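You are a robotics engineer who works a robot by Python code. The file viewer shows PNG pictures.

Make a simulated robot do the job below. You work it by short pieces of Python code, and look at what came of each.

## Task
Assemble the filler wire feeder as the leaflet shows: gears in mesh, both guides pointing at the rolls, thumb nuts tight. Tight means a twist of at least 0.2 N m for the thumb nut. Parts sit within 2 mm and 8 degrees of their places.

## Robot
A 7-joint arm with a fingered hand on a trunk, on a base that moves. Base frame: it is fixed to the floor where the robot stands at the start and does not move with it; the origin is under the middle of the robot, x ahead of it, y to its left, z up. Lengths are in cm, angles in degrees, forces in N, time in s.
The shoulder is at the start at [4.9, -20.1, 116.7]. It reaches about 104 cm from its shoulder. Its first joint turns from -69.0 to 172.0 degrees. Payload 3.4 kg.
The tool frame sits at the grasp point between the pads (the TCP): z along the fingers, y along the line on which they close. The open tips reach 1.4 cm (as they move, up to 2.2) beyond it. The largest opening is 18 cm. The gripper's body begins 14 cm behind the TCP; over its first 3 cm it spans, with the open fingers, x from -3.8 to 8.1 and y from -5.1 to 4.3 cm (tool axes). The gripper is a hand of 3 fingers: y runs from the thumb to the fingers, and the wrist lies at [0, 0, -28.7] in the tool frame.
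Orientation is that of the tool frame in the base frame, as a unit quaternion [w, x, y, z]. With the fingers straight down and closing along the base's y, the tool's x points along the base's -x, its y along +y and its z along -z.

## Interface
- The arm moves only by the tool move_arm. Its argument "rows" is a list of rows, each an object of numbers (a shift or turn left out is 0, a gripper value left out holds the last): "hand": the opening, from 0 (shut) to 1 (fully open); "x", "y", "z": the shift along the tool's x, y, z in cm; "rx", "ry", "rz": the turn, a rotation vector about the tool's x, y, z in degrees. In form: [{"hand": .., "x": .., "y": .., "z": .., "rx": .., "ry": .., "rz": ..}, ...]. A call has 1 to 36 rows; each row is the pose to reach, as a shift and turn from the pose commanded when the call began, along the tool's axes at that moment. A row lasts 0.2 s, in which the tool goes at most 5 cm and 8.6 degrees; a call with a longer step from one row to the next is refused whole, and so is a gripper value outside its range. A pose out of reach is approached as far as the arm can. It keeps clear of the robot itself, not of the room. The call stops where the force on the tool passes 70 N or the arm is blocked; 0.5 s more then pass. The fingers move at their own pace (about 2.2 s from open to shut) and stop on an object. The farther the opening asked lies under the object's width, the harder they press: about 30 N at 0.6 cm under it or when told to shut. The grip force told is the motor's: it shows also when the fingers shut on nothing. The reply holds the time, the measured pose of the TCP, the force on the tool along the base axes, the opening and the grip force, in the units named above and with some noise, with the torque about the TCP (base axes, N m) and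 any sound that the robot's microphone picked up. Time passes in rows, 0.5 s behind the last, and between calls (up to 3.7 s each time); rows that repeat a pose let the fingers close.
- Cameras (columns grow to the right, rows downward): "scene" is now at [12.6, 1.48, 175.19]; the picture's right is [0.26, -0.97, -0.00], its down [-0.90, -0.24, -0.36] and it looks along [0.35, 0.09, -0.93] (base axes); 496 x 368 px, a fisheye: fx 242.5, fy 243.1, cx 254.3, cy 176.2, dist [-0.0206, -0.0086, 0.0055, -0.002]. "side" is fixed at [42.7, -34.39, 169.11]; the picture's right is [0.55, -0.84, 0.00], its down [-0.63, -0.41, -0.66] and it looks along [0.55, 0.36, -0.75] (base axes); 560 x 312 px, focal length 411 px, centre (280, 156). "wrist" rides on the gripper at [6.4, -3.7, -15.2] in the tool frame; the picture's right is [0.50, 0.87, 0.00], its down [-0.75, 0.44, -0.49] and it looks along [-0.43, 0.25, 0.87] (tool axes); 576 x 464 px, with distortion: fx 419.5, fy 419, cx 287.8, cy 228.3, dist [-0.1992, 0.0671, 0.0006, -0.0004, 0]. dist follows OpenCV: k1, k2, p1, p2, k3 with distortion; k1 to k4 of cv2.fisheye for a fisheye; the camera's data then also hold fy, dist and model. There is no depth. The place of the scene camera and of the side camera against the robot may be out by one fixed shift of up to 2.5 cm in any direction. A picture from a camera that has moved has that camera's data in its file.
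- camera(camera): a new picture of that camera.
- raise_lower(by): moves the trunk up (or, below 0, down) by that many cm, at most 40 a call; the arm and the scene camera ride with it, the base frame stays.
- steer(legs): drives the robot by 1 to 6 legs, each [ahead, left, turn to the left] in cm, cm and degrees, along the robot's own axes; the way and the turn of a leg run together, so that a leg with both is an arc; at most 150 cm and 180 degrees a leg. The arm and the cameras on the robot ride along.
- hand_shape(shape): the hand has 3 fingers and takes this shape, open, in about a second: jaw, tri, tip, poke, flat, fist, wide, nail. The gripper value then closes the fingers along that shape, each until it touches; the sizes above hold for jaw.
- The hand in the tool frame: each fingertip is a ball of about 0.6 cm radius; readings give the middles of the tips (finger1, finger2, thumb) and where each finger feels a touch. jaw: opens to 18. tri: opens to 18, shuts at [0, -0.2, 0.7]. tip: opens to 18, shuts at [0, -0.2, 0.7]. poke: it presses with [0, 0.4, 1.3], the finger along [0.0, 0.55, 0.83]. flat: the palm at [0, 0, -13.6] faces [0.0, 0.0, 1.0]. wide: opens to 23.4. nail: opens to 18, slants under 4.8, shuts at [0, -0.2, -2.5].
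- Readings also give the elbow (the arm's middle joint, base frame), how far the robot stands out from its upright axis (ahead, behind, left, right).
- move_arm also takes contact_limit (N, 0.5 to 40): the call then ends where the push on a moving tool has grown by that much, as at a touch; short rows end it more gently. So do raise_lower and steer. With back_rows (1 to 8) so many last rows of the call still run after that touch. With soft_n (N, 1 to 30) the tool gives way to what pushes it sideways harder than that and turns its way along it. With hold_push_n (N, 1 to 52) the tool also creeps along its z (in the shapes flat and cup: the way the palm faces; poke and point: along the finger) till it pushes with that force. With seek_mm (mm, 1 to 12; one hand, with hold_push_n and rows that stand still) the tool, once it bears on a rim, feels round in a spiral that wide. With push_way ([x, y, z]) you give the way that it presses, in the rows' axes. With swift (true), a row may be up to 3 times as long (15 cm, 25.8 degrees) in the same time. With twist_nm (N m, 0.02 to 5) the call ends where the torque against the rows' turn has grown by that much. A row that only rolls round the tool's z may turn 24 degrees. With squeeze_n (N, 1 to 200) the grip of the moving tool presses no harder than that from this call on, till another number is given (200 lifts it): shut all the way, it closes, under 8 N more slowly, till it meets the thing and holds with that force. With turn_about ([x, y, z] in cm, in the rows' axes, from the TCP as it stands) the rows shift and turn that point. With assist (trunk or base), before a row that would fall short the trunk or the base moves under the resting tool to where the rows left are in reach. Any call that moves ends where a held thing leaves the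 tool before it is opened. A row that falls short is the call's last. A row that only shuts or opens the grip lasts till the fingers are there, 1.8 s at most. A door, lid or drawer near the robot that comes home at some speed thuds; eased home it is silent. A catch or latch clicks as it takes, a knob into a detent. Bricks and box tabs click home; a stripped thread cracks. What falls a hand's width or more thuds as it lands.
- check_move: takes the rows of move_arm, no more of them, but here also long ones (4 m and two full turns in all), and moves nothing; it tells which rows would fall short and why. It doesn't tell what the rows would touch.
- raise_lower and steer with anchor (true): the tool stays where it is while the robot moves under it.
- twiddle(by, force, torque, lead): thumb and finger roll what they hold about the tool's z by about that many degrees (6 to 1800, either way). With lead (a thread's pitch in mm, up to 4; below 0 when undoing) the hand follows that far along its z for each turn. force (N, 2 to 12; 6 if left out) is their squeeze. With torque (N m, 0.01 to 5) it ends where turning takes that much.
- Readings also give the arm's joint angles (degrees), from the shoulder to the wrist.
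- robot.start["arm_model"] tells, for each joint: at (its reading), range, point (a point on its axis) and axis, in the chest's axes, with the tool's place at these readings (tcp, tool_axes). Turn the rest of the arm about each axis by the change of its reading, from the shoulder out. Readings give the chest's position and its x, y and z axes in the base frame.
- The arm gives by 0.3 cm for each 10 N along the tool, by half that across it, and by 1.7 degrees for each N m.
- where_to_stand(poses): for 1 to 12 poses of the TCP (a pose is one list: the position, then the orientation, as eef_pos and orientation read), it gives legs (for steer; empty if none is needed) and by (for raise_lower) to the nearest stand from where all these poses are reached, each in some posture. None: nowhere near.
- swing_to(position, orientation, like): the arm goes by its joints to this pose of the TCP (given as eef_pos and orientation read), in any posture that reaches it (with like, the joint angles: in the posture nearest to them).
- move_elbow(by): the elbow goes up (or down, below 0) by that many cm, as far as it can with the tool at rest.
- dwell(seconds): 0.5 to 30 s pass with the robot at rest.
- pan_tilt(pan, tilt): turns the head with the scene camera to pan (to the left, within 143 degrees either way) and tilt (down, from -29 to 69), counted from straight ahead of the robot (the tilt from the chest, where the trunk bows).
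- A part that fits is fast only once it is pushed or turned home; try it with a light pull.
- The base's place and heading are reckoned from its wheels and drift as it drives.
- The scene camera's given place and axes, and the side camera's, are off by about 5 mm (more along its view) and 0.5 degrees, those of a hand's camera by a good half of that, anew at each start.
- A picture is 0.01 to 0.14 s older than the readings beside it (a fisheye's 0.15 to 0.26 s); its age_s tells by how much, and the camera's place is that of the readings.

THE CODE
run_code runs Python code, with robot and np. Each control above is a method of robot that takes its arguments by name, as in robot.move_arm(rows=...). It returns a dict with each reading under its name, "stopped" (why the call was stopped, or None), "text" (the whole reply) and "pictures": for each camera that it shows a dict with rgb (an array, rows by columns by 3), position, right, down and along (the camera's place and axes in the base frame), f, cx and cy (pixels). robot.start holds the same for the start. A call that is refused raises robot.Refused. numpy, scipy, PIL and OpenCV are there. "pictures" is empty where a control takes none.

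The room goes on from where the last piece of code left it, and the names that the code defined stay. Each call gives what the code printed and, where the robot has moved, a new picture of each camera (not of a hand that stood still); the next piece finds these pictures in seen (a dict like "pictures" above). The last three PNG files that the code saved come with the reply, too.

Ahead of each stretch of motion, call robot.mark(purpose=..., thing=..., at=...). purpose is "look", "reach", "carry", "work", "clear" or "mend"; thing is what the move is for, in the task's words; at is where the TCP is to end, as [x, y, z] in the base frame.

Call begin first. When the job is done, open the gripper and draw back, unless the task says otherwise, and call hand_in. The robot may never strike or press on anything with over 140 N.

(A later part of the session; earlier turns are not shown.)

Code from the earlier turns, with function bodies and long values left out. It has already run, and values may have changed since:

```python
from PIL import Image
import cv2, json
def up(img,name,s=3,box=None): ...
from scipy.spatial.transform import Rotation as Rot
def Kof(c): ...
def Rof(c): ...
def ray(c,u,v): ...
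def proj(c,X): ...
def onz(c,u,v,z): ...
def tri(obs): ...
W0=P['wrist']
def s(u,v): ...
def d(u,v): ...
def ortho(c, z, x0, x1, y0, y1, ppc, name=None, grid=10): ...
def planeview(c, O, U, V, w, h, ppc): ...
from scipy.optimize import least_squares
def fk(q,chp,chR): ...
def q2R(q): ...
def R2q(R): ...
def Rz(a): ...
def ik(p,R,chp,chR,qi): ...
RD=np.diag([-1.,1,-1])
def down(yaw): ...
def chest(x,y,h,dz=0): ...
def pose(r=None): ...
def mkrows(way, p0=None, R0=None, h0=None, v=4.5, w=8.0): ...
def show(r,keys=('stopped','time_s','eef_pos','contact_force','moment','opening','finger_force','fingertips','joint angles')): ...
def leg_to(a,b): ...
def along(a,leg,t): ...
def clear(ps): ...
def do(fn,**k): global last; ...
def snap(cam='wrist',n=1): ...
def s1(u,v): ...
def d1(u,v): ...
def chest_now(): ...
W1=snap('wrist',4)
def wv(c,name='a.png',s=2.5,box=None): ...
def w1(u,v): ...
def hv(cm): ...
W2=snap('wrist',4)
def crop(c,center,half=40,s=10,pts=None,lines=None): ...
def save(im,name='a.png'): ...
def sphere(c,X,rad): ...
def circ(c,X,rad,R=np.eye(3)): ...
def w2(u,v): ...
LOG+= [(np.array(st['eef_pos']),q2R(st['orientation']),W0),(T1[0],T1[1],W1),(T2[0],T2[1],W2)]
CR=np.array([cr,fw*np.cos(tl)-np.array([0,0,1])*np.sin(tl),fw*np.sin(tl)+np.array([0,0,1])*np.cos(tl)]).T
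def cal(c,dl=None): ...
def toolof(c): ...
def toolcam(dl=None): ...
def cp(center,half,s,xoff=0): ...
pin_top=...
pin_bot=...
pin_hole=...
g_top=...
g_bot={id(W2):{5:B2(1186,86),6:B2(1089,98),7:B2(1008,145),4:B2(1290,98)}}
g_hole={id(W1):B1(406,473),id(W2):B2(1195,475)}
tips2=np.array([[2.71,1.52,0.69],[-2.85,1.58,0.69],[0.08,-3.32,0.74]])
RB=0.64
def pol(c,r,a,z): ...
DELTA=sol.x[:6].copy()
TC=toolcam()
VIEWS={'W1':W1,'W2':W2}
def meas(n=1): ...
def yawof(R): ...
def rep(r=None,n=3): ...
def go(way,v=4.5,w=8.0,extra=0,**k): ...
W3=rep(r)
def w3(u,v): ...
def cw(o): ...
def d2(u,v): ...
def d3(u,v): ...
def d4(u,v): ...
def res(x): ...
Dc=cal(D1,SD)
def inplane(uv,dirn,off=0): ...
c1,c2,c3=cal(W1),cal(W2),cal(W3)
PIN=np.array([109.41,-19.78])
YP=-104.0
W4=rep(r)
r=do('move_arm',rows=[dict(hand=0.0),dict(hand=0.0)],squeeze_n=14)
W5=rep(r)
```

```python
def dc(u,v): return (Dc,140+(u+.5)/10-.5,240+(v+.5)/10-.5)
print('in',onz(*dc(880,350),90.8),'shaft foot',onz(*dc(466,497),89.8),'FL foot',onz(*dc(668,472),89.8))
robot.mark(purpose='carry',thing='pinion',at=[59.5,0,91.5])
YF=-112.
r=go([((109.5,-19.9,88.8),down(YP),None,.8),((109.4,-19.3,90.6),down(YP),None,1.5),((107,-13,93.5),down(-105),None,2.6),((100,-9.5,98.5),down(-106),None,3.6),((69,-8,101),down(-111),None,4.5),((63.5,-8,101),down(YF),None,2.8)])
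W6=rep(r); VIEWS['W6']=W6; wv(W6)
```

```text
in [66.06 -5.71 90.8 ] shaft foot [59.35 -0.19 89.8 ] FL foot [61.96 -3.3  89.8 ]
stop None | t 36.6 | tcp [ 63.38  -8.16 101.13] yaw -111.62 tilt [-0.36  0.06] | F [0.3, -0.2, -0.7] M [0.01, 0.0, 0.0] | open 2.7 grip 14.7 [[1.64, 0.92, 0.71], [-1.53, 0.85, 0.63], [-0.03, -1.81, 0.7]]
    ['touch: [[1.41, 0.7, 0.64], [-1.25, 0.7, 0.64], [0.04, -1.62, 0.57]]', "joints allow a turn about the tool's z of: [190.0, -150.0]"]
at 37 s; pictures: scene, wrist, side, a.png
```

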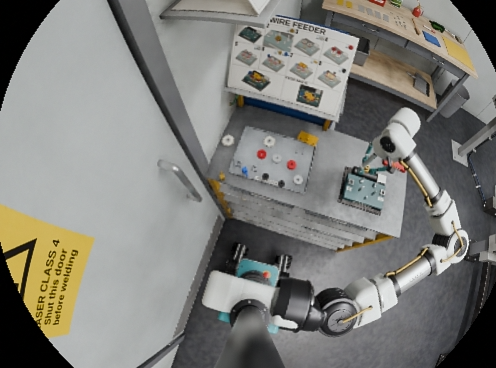

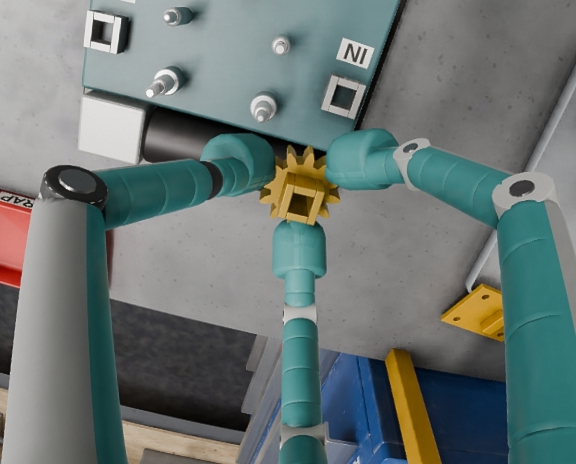

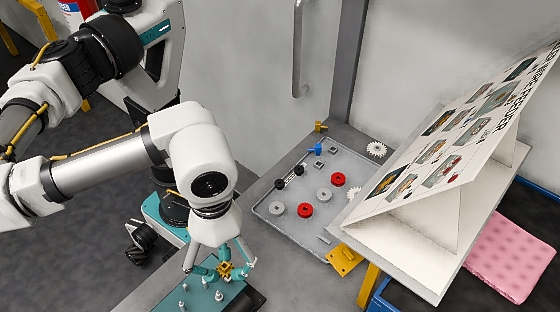

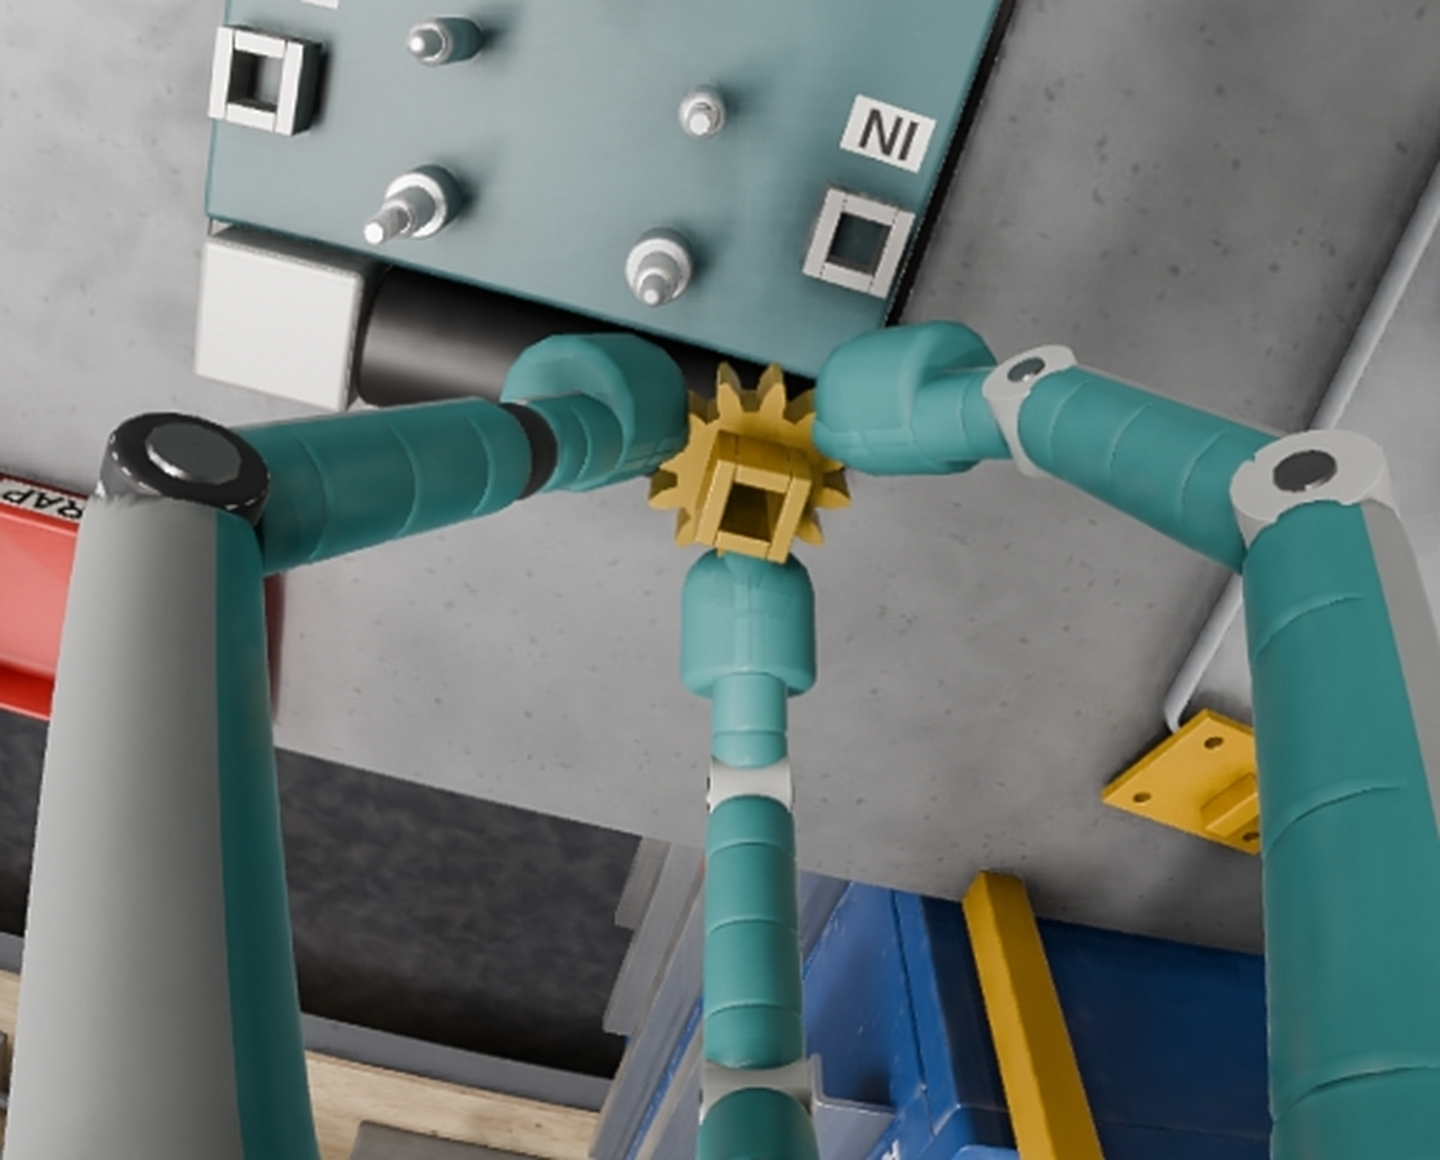

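```python
def w6(u,v): return (cal(W6),(u+.5)/2.5-.5,(v+.5)/2.5-.5)
for n,a,b in [('FL top',w6(700,123),dc(633,366)),('RL top',w6(652,297),dc(775,510)),('FR top',w6(418,43),dc(403,612)),('IN',w6(857,243),dc(880,349))]:
    print(n,*tri([a,b]))
for z in (91.5,92,92.5): print(onz(*dc(444,447),z))
```

```text
FL top [61.75 -3.41 95.13] [2.0, 0.5]
RL top [61.22 -7.2  94.22] [1.4, 0.4]
FR top [55.92 -2.59 94.33] [0.6, 0.2]
IN [65.76 -5.9  91.44] [1.9, 0.6]
[59.5   0.14 91.5 ]
[59.38 -0.08 92.  ]
[59.26 -0.3  92.5 ]
at 37 s; pictures: none, as the robot has not moved
```

```python
r=go([((60.0,-2.7,97.6),down(YF),None,1.8)])
W7=rep(r); VIEWS['W7']=W7; wv(W7)
```

```text
stop None | t 38.1 | tcp [60.17 -2.5  97.68] yaw -112.14 tilt [0.21 0.07] | F [-0.7, 0.5, -0.8] M [-0.01, 0.0, 0.0] | open 2.7 grip 13.8 [[1.64, 0.92, 0.71], [-1.53, 0.85, 0.63], [-0.03, -1.81, 0.7]]
    ['touch: [[1.39, 0.72, 0.62], [-1.32, 0.8, 0.71], [-0.09, -1.58, 0.59]]', "joints allow a turn about the tool's z of: [190.0, -150.0]"]
at 38 s; pictures: scene, wrist, side, a.png
```

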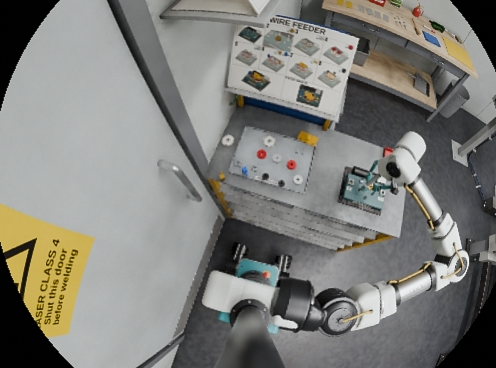

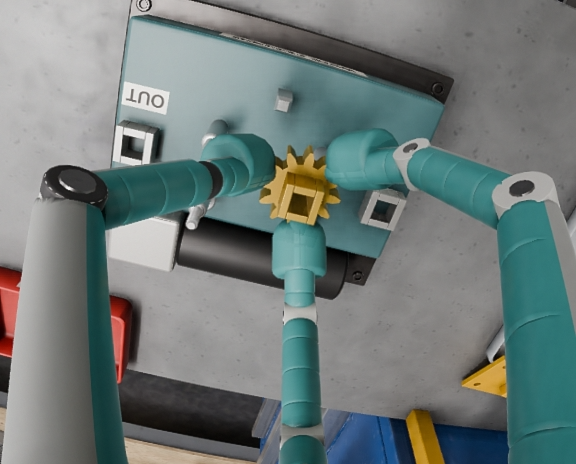

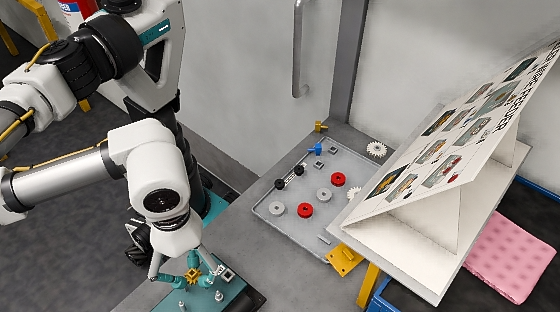

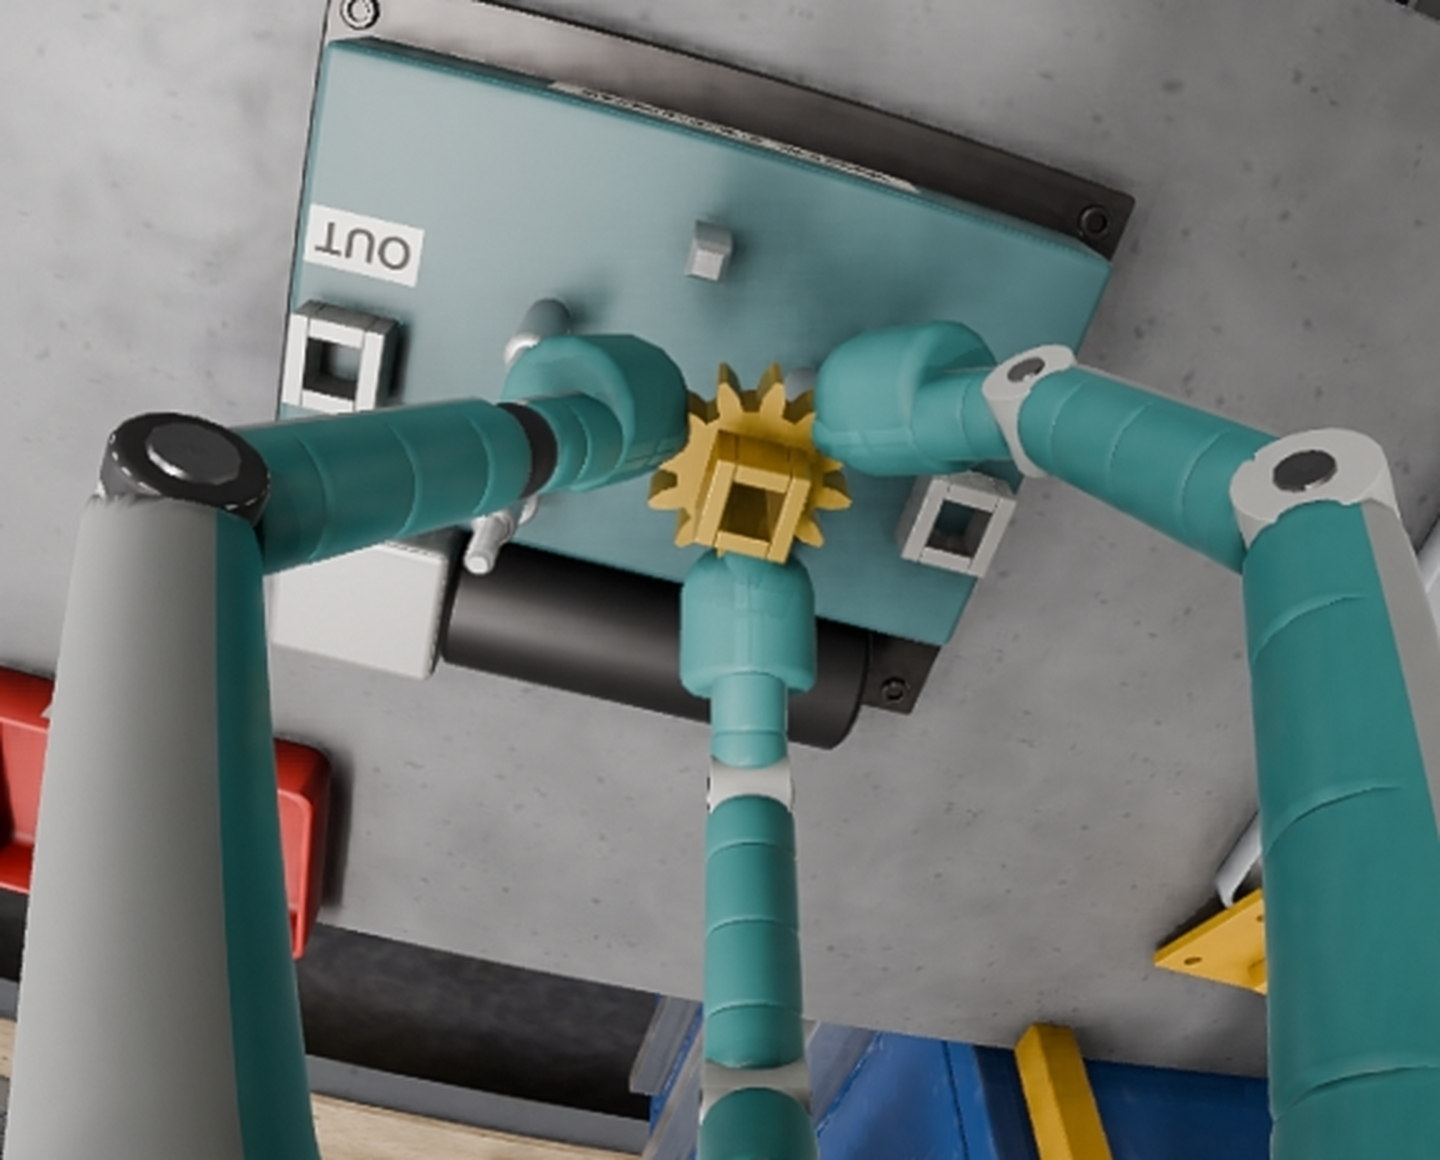

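```python
W7=snap('wrist',8); VIEWS['W7']=W7
save(np.vstack([np.hstack([crop(W7,(284,100),18,15),crop(W7,(135,143),27,10),crop(W7,(383,210),27,10)]),np.hstack([crop(W0,(127,41),18,15),crop(W6,(105,32),27,10),crop(W6,(343,96),27,10)])]),'a.png')
save(np.vstack([np.hstack([crop(W6,(280,45),18,15),crop(W6,(176,17),18,15),crop(W6,(263,106),18,15)]),np.hstack([crop(W6,(165,82),27,10),crop(W7,(200,215),18,15),crop(W0,(40,27),27,10)])]),'b.png')
save(crop(W7,(300,185),45,14),'c.png')
```

```text
at 38 s; pictures: a.png, b.png, c.png
```

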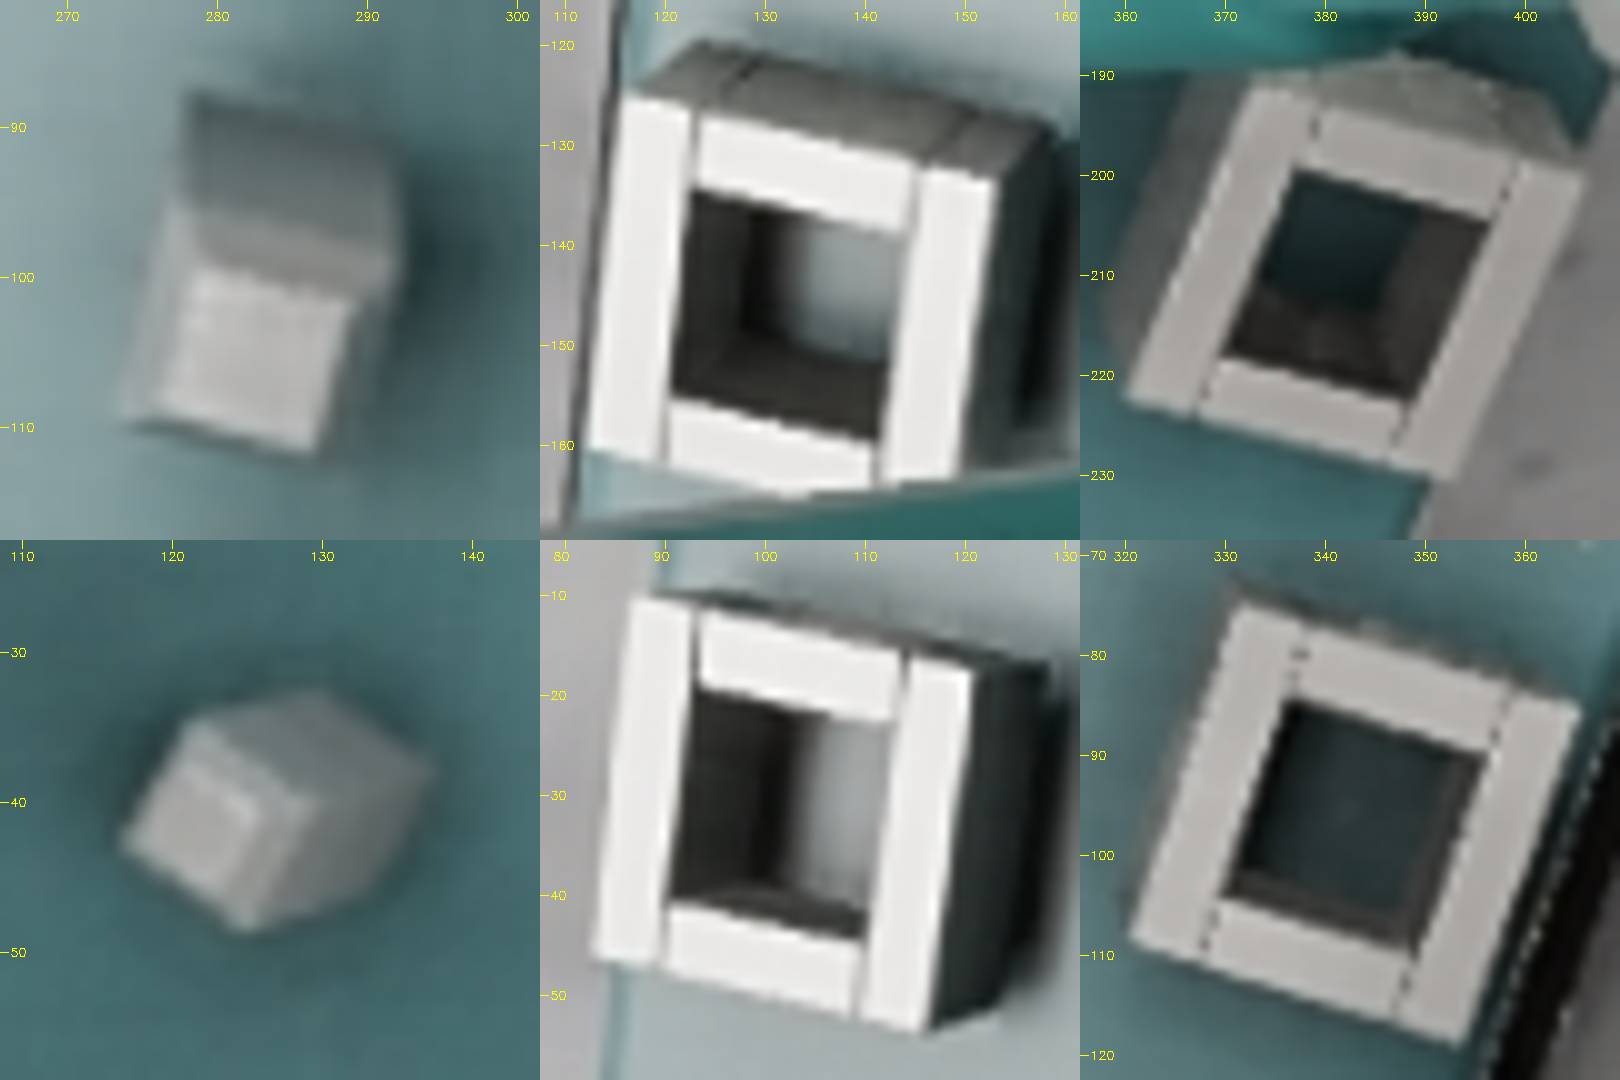

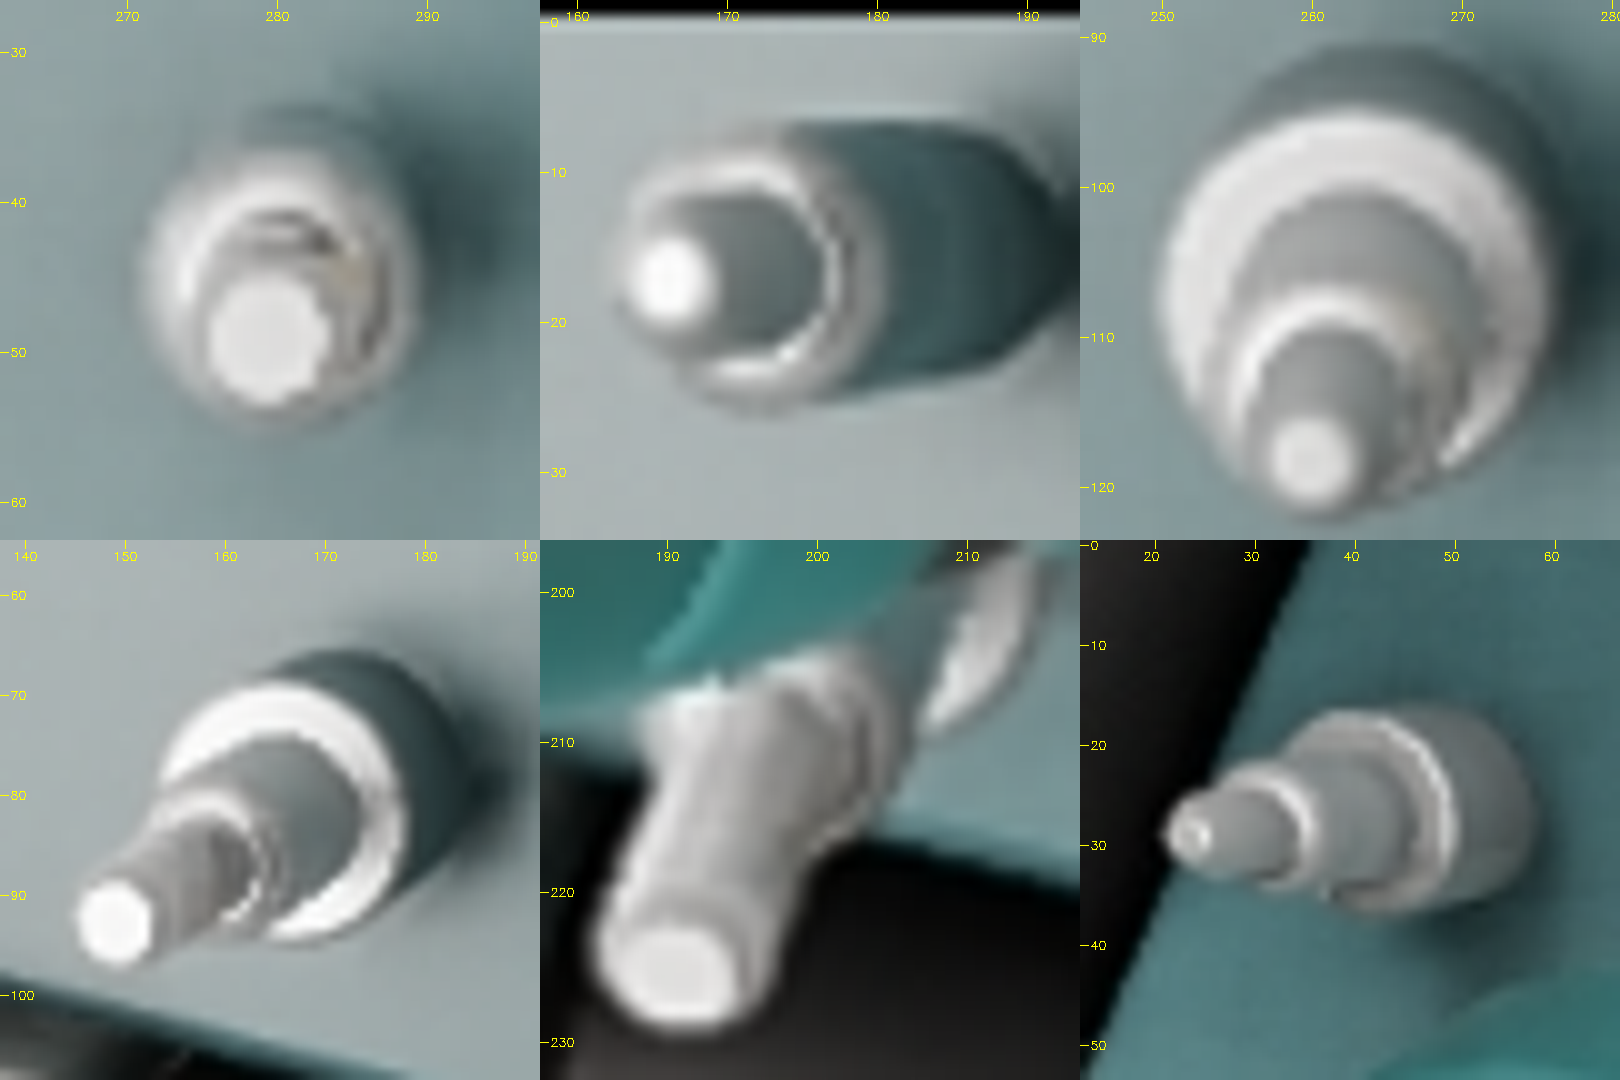

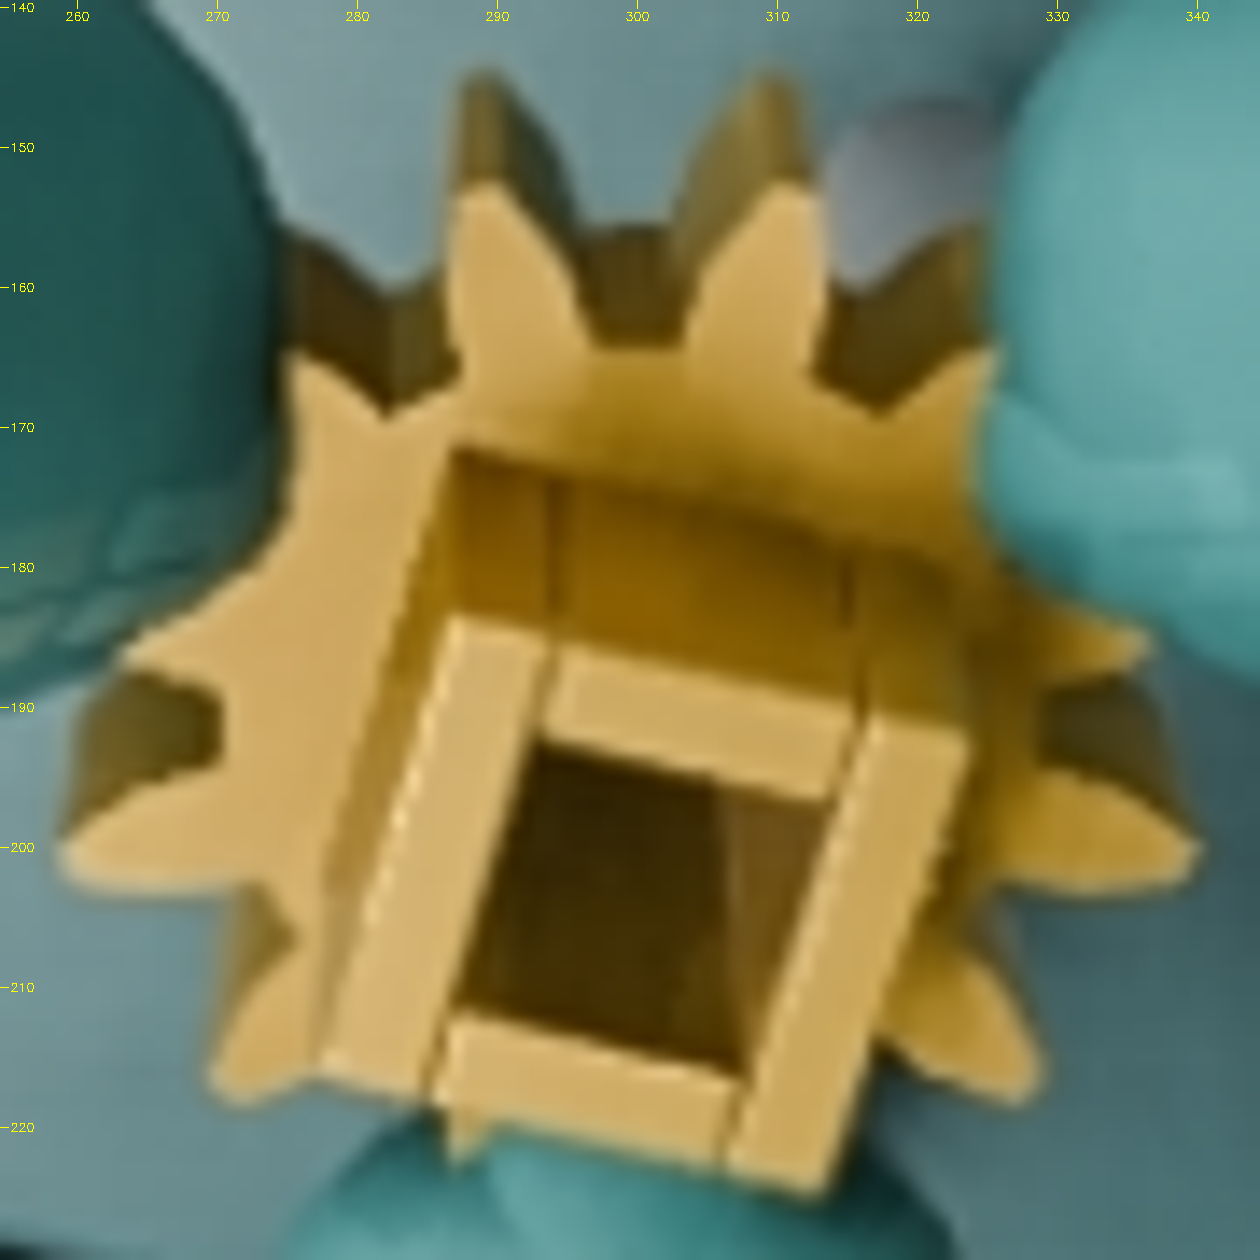

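```python
def cp(center,half,s,xoff=0,yoff=0):
    u0,v0=int(round(center[0]))-half,int(round(center[1]))-half
    return lambda x,y:np.array((u0+(x-xoff+.5)/s-.5,v0+(y-yoff+.5)/s-.5))
SG=[(1,1),(-1,1),(-1,-1),(1,-1)]
VIEWS['W0']=W0
OBS=[]  # (view, fn(params)->world point, uv, weight)
PAR={}
def add(view,fn,uv,w=1.): OBS.append((view,fn,np.array(uv,float),w))
def F(P,u,v,z):
    a=np.radians(P['fa']);return np.array([P['fx']+u*np.cos(a)-v*np.sin(a),P['fy']+u*np.sin(a)+v*np.cos(a),z])
PAR.update(fx=59.4,fy=0,fa=-7,z0=90.2,su=7.2,sv=-5,si=1.26,so=2.1,zs=91.4,pu=2.9,pv=-2.8,rv=-6.5,zstud=95.1,zpin=94.3,st=.54,ss=.8,zst=92.2,zss=91.9,w0x=0,w0y=0,w0a=0)
def sock(view,sgn,C,inner,outer,bot={}):
    for k,p in enumerate(inner): add(view,lambda P,k=k:F(P,sgn*P['su']+SG[k][0]*P['si']/2,P['sv']+SG[k][1]*P['si']/2,P['zs']),C(*p))
    for k,p in enumerate(outer): add(view,lambda P,k=k:F(P,sgn*P['su']+SG[k][0]*P['so']/2,P['sv']+SG[k][1]*P['so']/2,P['zs']),C(*p))
    for k,p in bot.items(): add(view,lambda P,k=k:F(P,sgn*P['su']+SG[k][0]*P['so']/2,P['sv']+SG[k][1]*P['so']/2,P['z0']),C(*p),.6)
sock('W7',-1,cp((135,143),27,10,540),[(908,234),(691,188),(671,394),(883,443)],[(997,179),(622,92),(588,448)],{1:(700,40),0:(1052,122)})
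sock('W7',1,cp((383,210),27,10,1080),[(1492,223),(1295,168),(1218,356),(1414,406)],[(1587,177),(1252,82),(1123,400),(1450,484)])
sock('W6',-1,cp((105,32),27,10,540,540),[(895,724),(697,684),(669,899),(868,942)],[(973,670),(633,596),(592,959),(926,1034)],{0:(1050,662)})
sock('W6',1,cp((343,96),27,10,1080,540),[(1490,757),(1289,697),(1220,896),(1419,955)],[(1582,710),(1240,600),(1127,936),(1461,1046)])
def shaft(view,C,top,sh,foot):
    for d_,a,z in((top,'st','zst'),(sh,'ss','zss'),(foot,'ss','z0')):
        for k,p in d_.items(): add(view,lambda P,k=k,a=a,z=z:F(P,SG[k][0]*P[a]/2,SG[k][1]*P[a]/2,P[z]),C(*p),.8)
shaft('W7',cp((284,100),18,15),{0:(352,298),1:(192,264),2:(156,415),3:(313,451)},{0:(399,250),1:(167,200),2:(120,422)},{1:(184,90),0:(400,140)})
shaft('W0',cp((127,41),18,15,0,540),{0:(212,904),1:(252,815),2:(172,765),3:(127,850)},{0:(255,930),1:(317,795),2:(195,715)},{2:(322,686),1:(435,768)})
add('W6',lambda P:F(P,P['pu'],P['pv'],P['zstud']),cp((280,45),18,15)(269,341),1.5)
add('W6',lambda P:F(P,-P['pu'],P['pv'],P['zpin']),cp((176,17),18,15,540)(669,275),1.5)
add('W6',lambda P:F(P,P['pu'],P['rv'],P['zpin']),cp((263,106),18,15,1080)(1310,461),1.5)
add('W6',lambda P:F(P,-P['pu'],P['rv'],P['zstud']),cp((165,82),27,10,0,540)(115,923),1.5)
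add('W7',lambda P:F(P,-P['pu'],P['rv'],P['zstud']),cp((200,215),18,15,540,540)(682,972),1.5)
add('W0',lambda P:F(P,P['pu'],P['rv'],P['zpin']),cp((40,27),27,10,1080,540)(1190,834),1)
# tray
PAR.update(px=109.83,py=-13.34,pa=-6.1,pr=1.72,tz=86.5,pt=1.0,ph=2.2,pb=.86,gx=101.02,gy=-18.99,ga=-6.2,gr=2.72,gh=1.38)
for nm,c in (('W1',W1),('W2',W2)):
    i=id(c)
    for k,uv in pin_top[i].items(): add(nm,lambda P,k=k:pol((P['px'],P['py']),P['pr'],P['pa']+30*k,P['tz']+P['pt']),uv)
    for k,uv in pin_bot[i].items(): add(nm,lambda P,k=k:pol((P['px'],P['py']),P['pr'],P['pa']+30*k,P['tz']),uv)
    for k,uv in enumerate(pin_hole[i]): add(nm,lambda P,k=k:pol((P['px'],P['py']),P['pb']*.7071,P['pa']+45+90*k,P['tz']+P['ph']),uv)
    for k,uv in g_top[i].items(): add(nm,lambda P,k=k:pol((P['gx'],P['gy']),P['gr'],P['ga']+18*k,P['tz']+P['pt']),uv)
    for k,uv in g_bot.get(i,{}).items(): add(nm,lambda P,k=k:pol((P['gx'],P['gy']),P['gr'],P['ga']+18*k,P['tz']),uv)
    add(nm,lambda P:np.array([P['gx'],P['gy'],P['tz']+P['gh']]),g_hole[i])
# pinion in hand, in the tool frame turned upright (x,y as base for yaw 0)
PAR.update(hx=0,hy=0,hz=-1.45,ha=105,hrx=0,hry=0,hub=1.45)
def H(P,r,a,z):
    M=Rot.from_rotvec(np.radians([P['hrx'],P['hry'],0])).as_matrix()
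    return RD@(np.array([P['hx'],P['hy'],P['hz']])+M@pol((0,0),r,P['ha']+a,z))
C=cp((300,185),45,14)
for k,p in {0:(1198,862),2:(795,187),3:(478,185),6:(60,865),7:(222,1094),11:(1033,1094)}.items():
    kk={0:0,2:3,3:4,6:7,7:8,11:11}[k]
    add('tool',lambda P,kk=kk:H(P,P['pr'],30*kk,P['pt']),C(*p))
for kk,p in {3:(778,66),4:(482,64)}.items(): add('tool',lambda P,kk=kk:H(P,P['pr'],30*kk,0),C(*p))
for k,p in enumerate([(829,803),(536,738),(452,1009),(747,1078)]): add('tool',lambda P,k=k:H(P,P['pb']*.7071,45+90*k,P['ph']),C(*p))
for k,p in enumerate([(970,735),(450,612),(311,1074),(825,1197)]): add('tool',lambda P,k=k:H(P,P['hub']*.7071,45+90*k,P['ph']),C(*p))
add('tool',lambda P:H(P,P['hub']*.7071,135,P['pt']),C(452,446))
for i in range(6): PAR['d%d'%i]=DELTA[i]
PRI={'hx':(0.03,.06),'hy':(-0.0,.06),'hrx':(0,1.),'hry':(0,1.),'w0a':(0,2)}
for i in range(3): PRI['d%d'%i]=(0,.3); PRI['d%d'%(i+3)]=(0,.3)
def camfor(view,P):
    dl=np.array([P['d%d'%i] for i in range(6)])
    if view=='tool': return toolcam(dl)
    c=cal(VIEWS[view],dl)
    if view=='W0':
        R=Rz(P['w0a']);o=np.array([59,0,0.]);c['position']=R@(c['position']-o)+o+[P['w0x'],P['w0y'],0]
        for k in('right','down','along'): c[k]=R@c[k]
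    elif view+'x' in P: c['position']=c['position']+[P[view+'x'],P[view+'y'],P[view+'z']]
    return c
def solve(verbose=True):
    global DELTA,TC
    keys=list(PAR)
    def rs(x):
        P=dict(zip(keys,x));out=[];views={}
        for v,fn,uv,w in OBS: views.setdefault(v,[]).append((fn(P),uv,w))
        for v,L in views.items():
            e=(proj(camfor(v,P),[l[0] for l in L])-np.array([l[1] for l in L]))*np.array([l[2] for l in L])[:,None]
            out+=list(e.ravel()); rs.e[v]=np.sqrt(np.mean(e**2))
        tc=camfor('tool',P);s_=[sphere(tc,t,RB) for t in tips2]
        out+=list(.25*np.array([s_[0][:,0].min()-353.4,s_[1][:,1].min()-239.7,s_[1][:,0].mean()-299.6,s_[2][:,0].max()-245.6]))
        out+=[(P[k]-m)/s*.3 for k,(m,s) in PRI.items()]
        return np.array(out)
    rs.e={}
    so=least_squares(rs,np.array([PAR[k] for k in keys],float),loss='soft_l1',f_scale=.6);rs(so.x)
    sd=np.sqrt(np.diag(np.linalg.inv(so.jac.T@so.jac)))*.3
    PAR.update(zip(keys,so.x));DELTA=np.array([PAR['d%d'%i] for i in range(6)]);TC=toolcam()
    print({k:round(float(v),2) for k,v in rs.e.items()})
    print('  '.join('%s=%.3f(%.2f)'%(k,v,s) for k,v,s in zip(keys,so.x,sd)))
solve()
Cs=np.array([R.T@(c['position']-p) for p,R,c in LOG]);print(Cs.mean(0),Cs.std(0))
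print(np.mean([np.degrees(Rot.from_matrix((R.T@Rof(c).T)@CR.T).as_rotvec()) for p,R,c in LOG],0))
```

```text
{'W7': 0.27, 'W6': 0.32, 'W0': 0.29, 'W1': 0.2, 'W2': 0.25, 'tool': 0.23}
fx=59.096(0.03)  fy=-0.297(0.06)  fa=-8.214(0.05)  z0=89.765(0.13)  su=7.446(0.01)  sv=-4.624(0.02)  si=1.266(0.01)  so=2.151(0.01)  zs=90.937(0.13)  pu=3.013(0.01)  pv=-2.687(0.02)  rv=-6.596(0.02)  zstud=94.397(0.13)  zpin=93.687(0.14)  st=0.522(0.01)  ss=0.787(0.01)  zst=92.144(0.14)  zss=91.746(0.15)  w0x=-2.104(0.07)  w0y=-0.432(0.10)  w0a=-0.801(0.23)  px=109.849(0.03)  py=-13.342(0.06)  pa=-6.458(0.15)  pr=1.723(0.00)  tz=86.455(0.13)  pt=1.002(0.02)  ph=2.204(0.02)  pb=0.849(0.01)  gx=100.967(0.04)  gy=-18.945(0.06)  ga=-6.527(0.09)  gr=2.725(0.01)  gh=1.382(0.03)  hx=0.058(0.05)  hy=-0.030(0.04)  hz=-1.387(0.13)  ha=105.025(0.17)  hrx=-0.065(0.28)  hry=0.787(0.33)  hub=1.454(0.01)  d0=-0.522(0.03)  d1=0.428(0.05)  d2=0.186(0.13)  d3=0.365(0.04)  d4=-0.104(0.04)  d5=0.252(0.05)
[  6.35  -3.63 -15.15] [0.04 0.07 0.1 ]
[-0.01 -0.06  0.01]
at 38 s; pictures: none, as the robot has not moved
```

```python
def FW(u,v,z=0): return F(PAR,u,v,z)
YF=PAR['fa']-PAR['ha']
off=Rz(YF)@np.array([0.07,-0.03,0]); TG=FW(0,0)-off; print(TG,YF)
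r=go([((TG[0]+.2,TG[1]-.4,95.8),down(YF),None,1.4),((TG[0],TG[1],94.6),down(YF),None,.7),((TG[0],TG[1],93.95),down(YF),None,.4)])
W8=rep(r); VIEWS['W8']=W8; print(toolof(W8)[0]-TG)
def overlay(c,polys,name='a.png',s=2.5):
    im=np.array(Image.fromarray(c['rgb']).resize((int(576*s),int(464*s)),Image.BICUBIC))
    for L in polys:
        q=np.round(((np.array(L)+.5)*s-.5)*16).astype(np.int32);cv2.polylines(im,[q],False,(255,0,255),1,cv2.LINE_AA,4)
    save(im,name)
def sq(u,v,a,z): return [FW(u+i*a/2,v+j*a/2,z) for i,j in SG+SG[:1]]
def feeder_lines(c):
    c=cal(c);P=PAR
    L=[proj(c,sq(s_*P['su'],P['sv'],P[a],P['zs'])) for s_ in(1,-1) for a in('si','so')]+[proj(c,sq(0,0,P['st'],P['zst']))]
    for u,v,z in[(1,'pv','zstud'),(-1,'pv','zpin'),(1,'rv','zpin'),(-1,'rv','zstud')]: L.append(circ(c,FW(u*P['pu'],P[v],P[z]),.18))
    return L
overlay(W8,feeder_lines(W8))
```

```text
[59.15 -0.24  0.  ] -113.23880997365654
stop None | t 39.8 | tcp [59.16 -0.31 94.07] yaw -113.22 tilt [-0.27  0.13] | F [-1.0, -0.6, -1.2] M [0.03, -0.01, 0.02] | open 2.73 grip 13.8 [[1.64, 0.92, 0.71], [-1.53, 0.85, 0.63], [-0.03, -1.81, 0.7]]
    ['touch: [[1.41, 0.86, 0.7], [-1.3, 0.77, 0.72], [-0.04, -1.62, 0.58]]', "joints allow a turn about the tool's z of: [190.0, -150.0]"]
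[ 0.   -0.06 94.07]
at 40 s; pictures: scene, wrist, side, a.png
```

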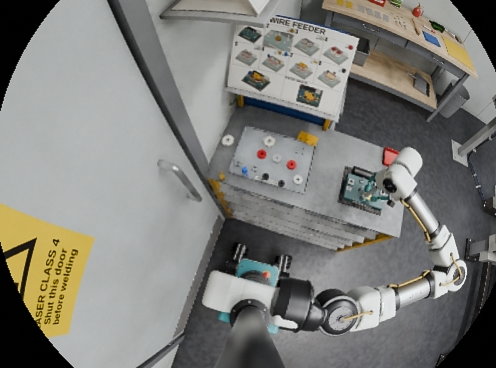

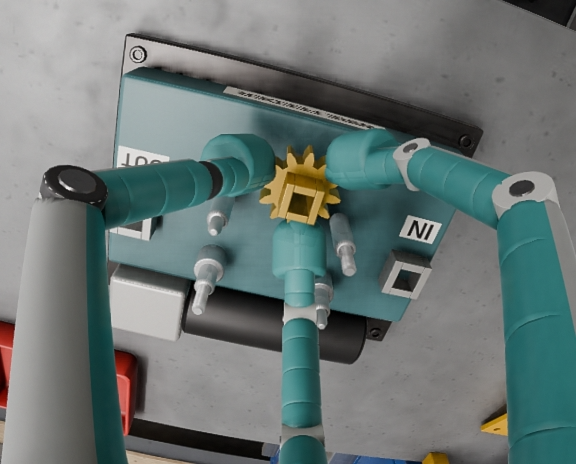

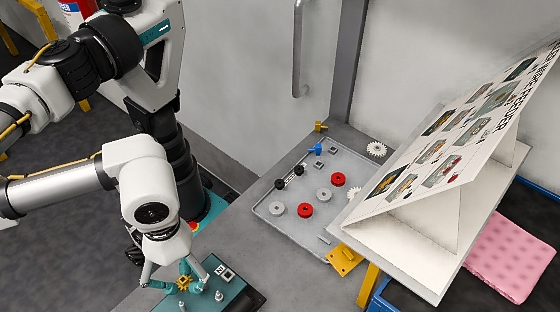

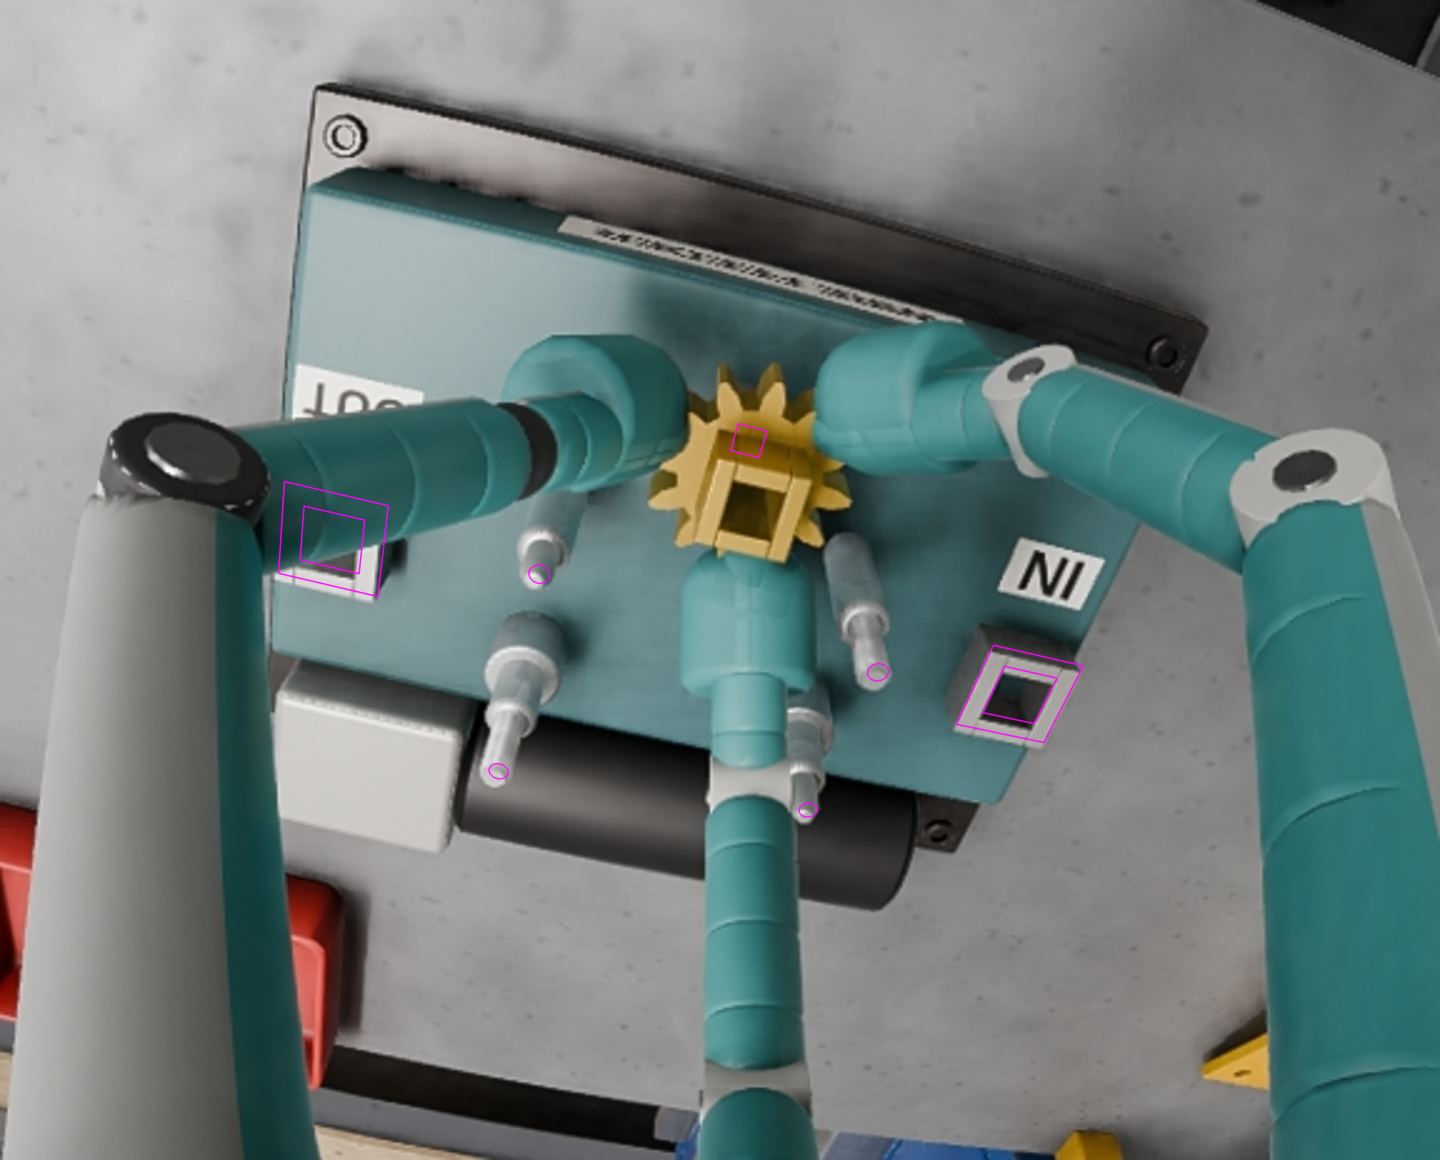

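```python
W8b=snap('wrist',6); print(W8b['position']-W8['position'],W8b['age_s']); W8=W8b; VIEWS['W8']=W8
save(np.vstack([np.hstack([crop(W8,(407,276),27,10),crop(W8,(344,252),27,10),crop(W8,(322,308),27,10)]),np.hstack([crop(W8,(135,225),27,10),crop(W8,(217,218),18,15),crop(W8,(205,290),27,10)])]),'a.png')
```

```text
[0. 0. 0.] 0.033
at 40 s; pictures: a.png
```

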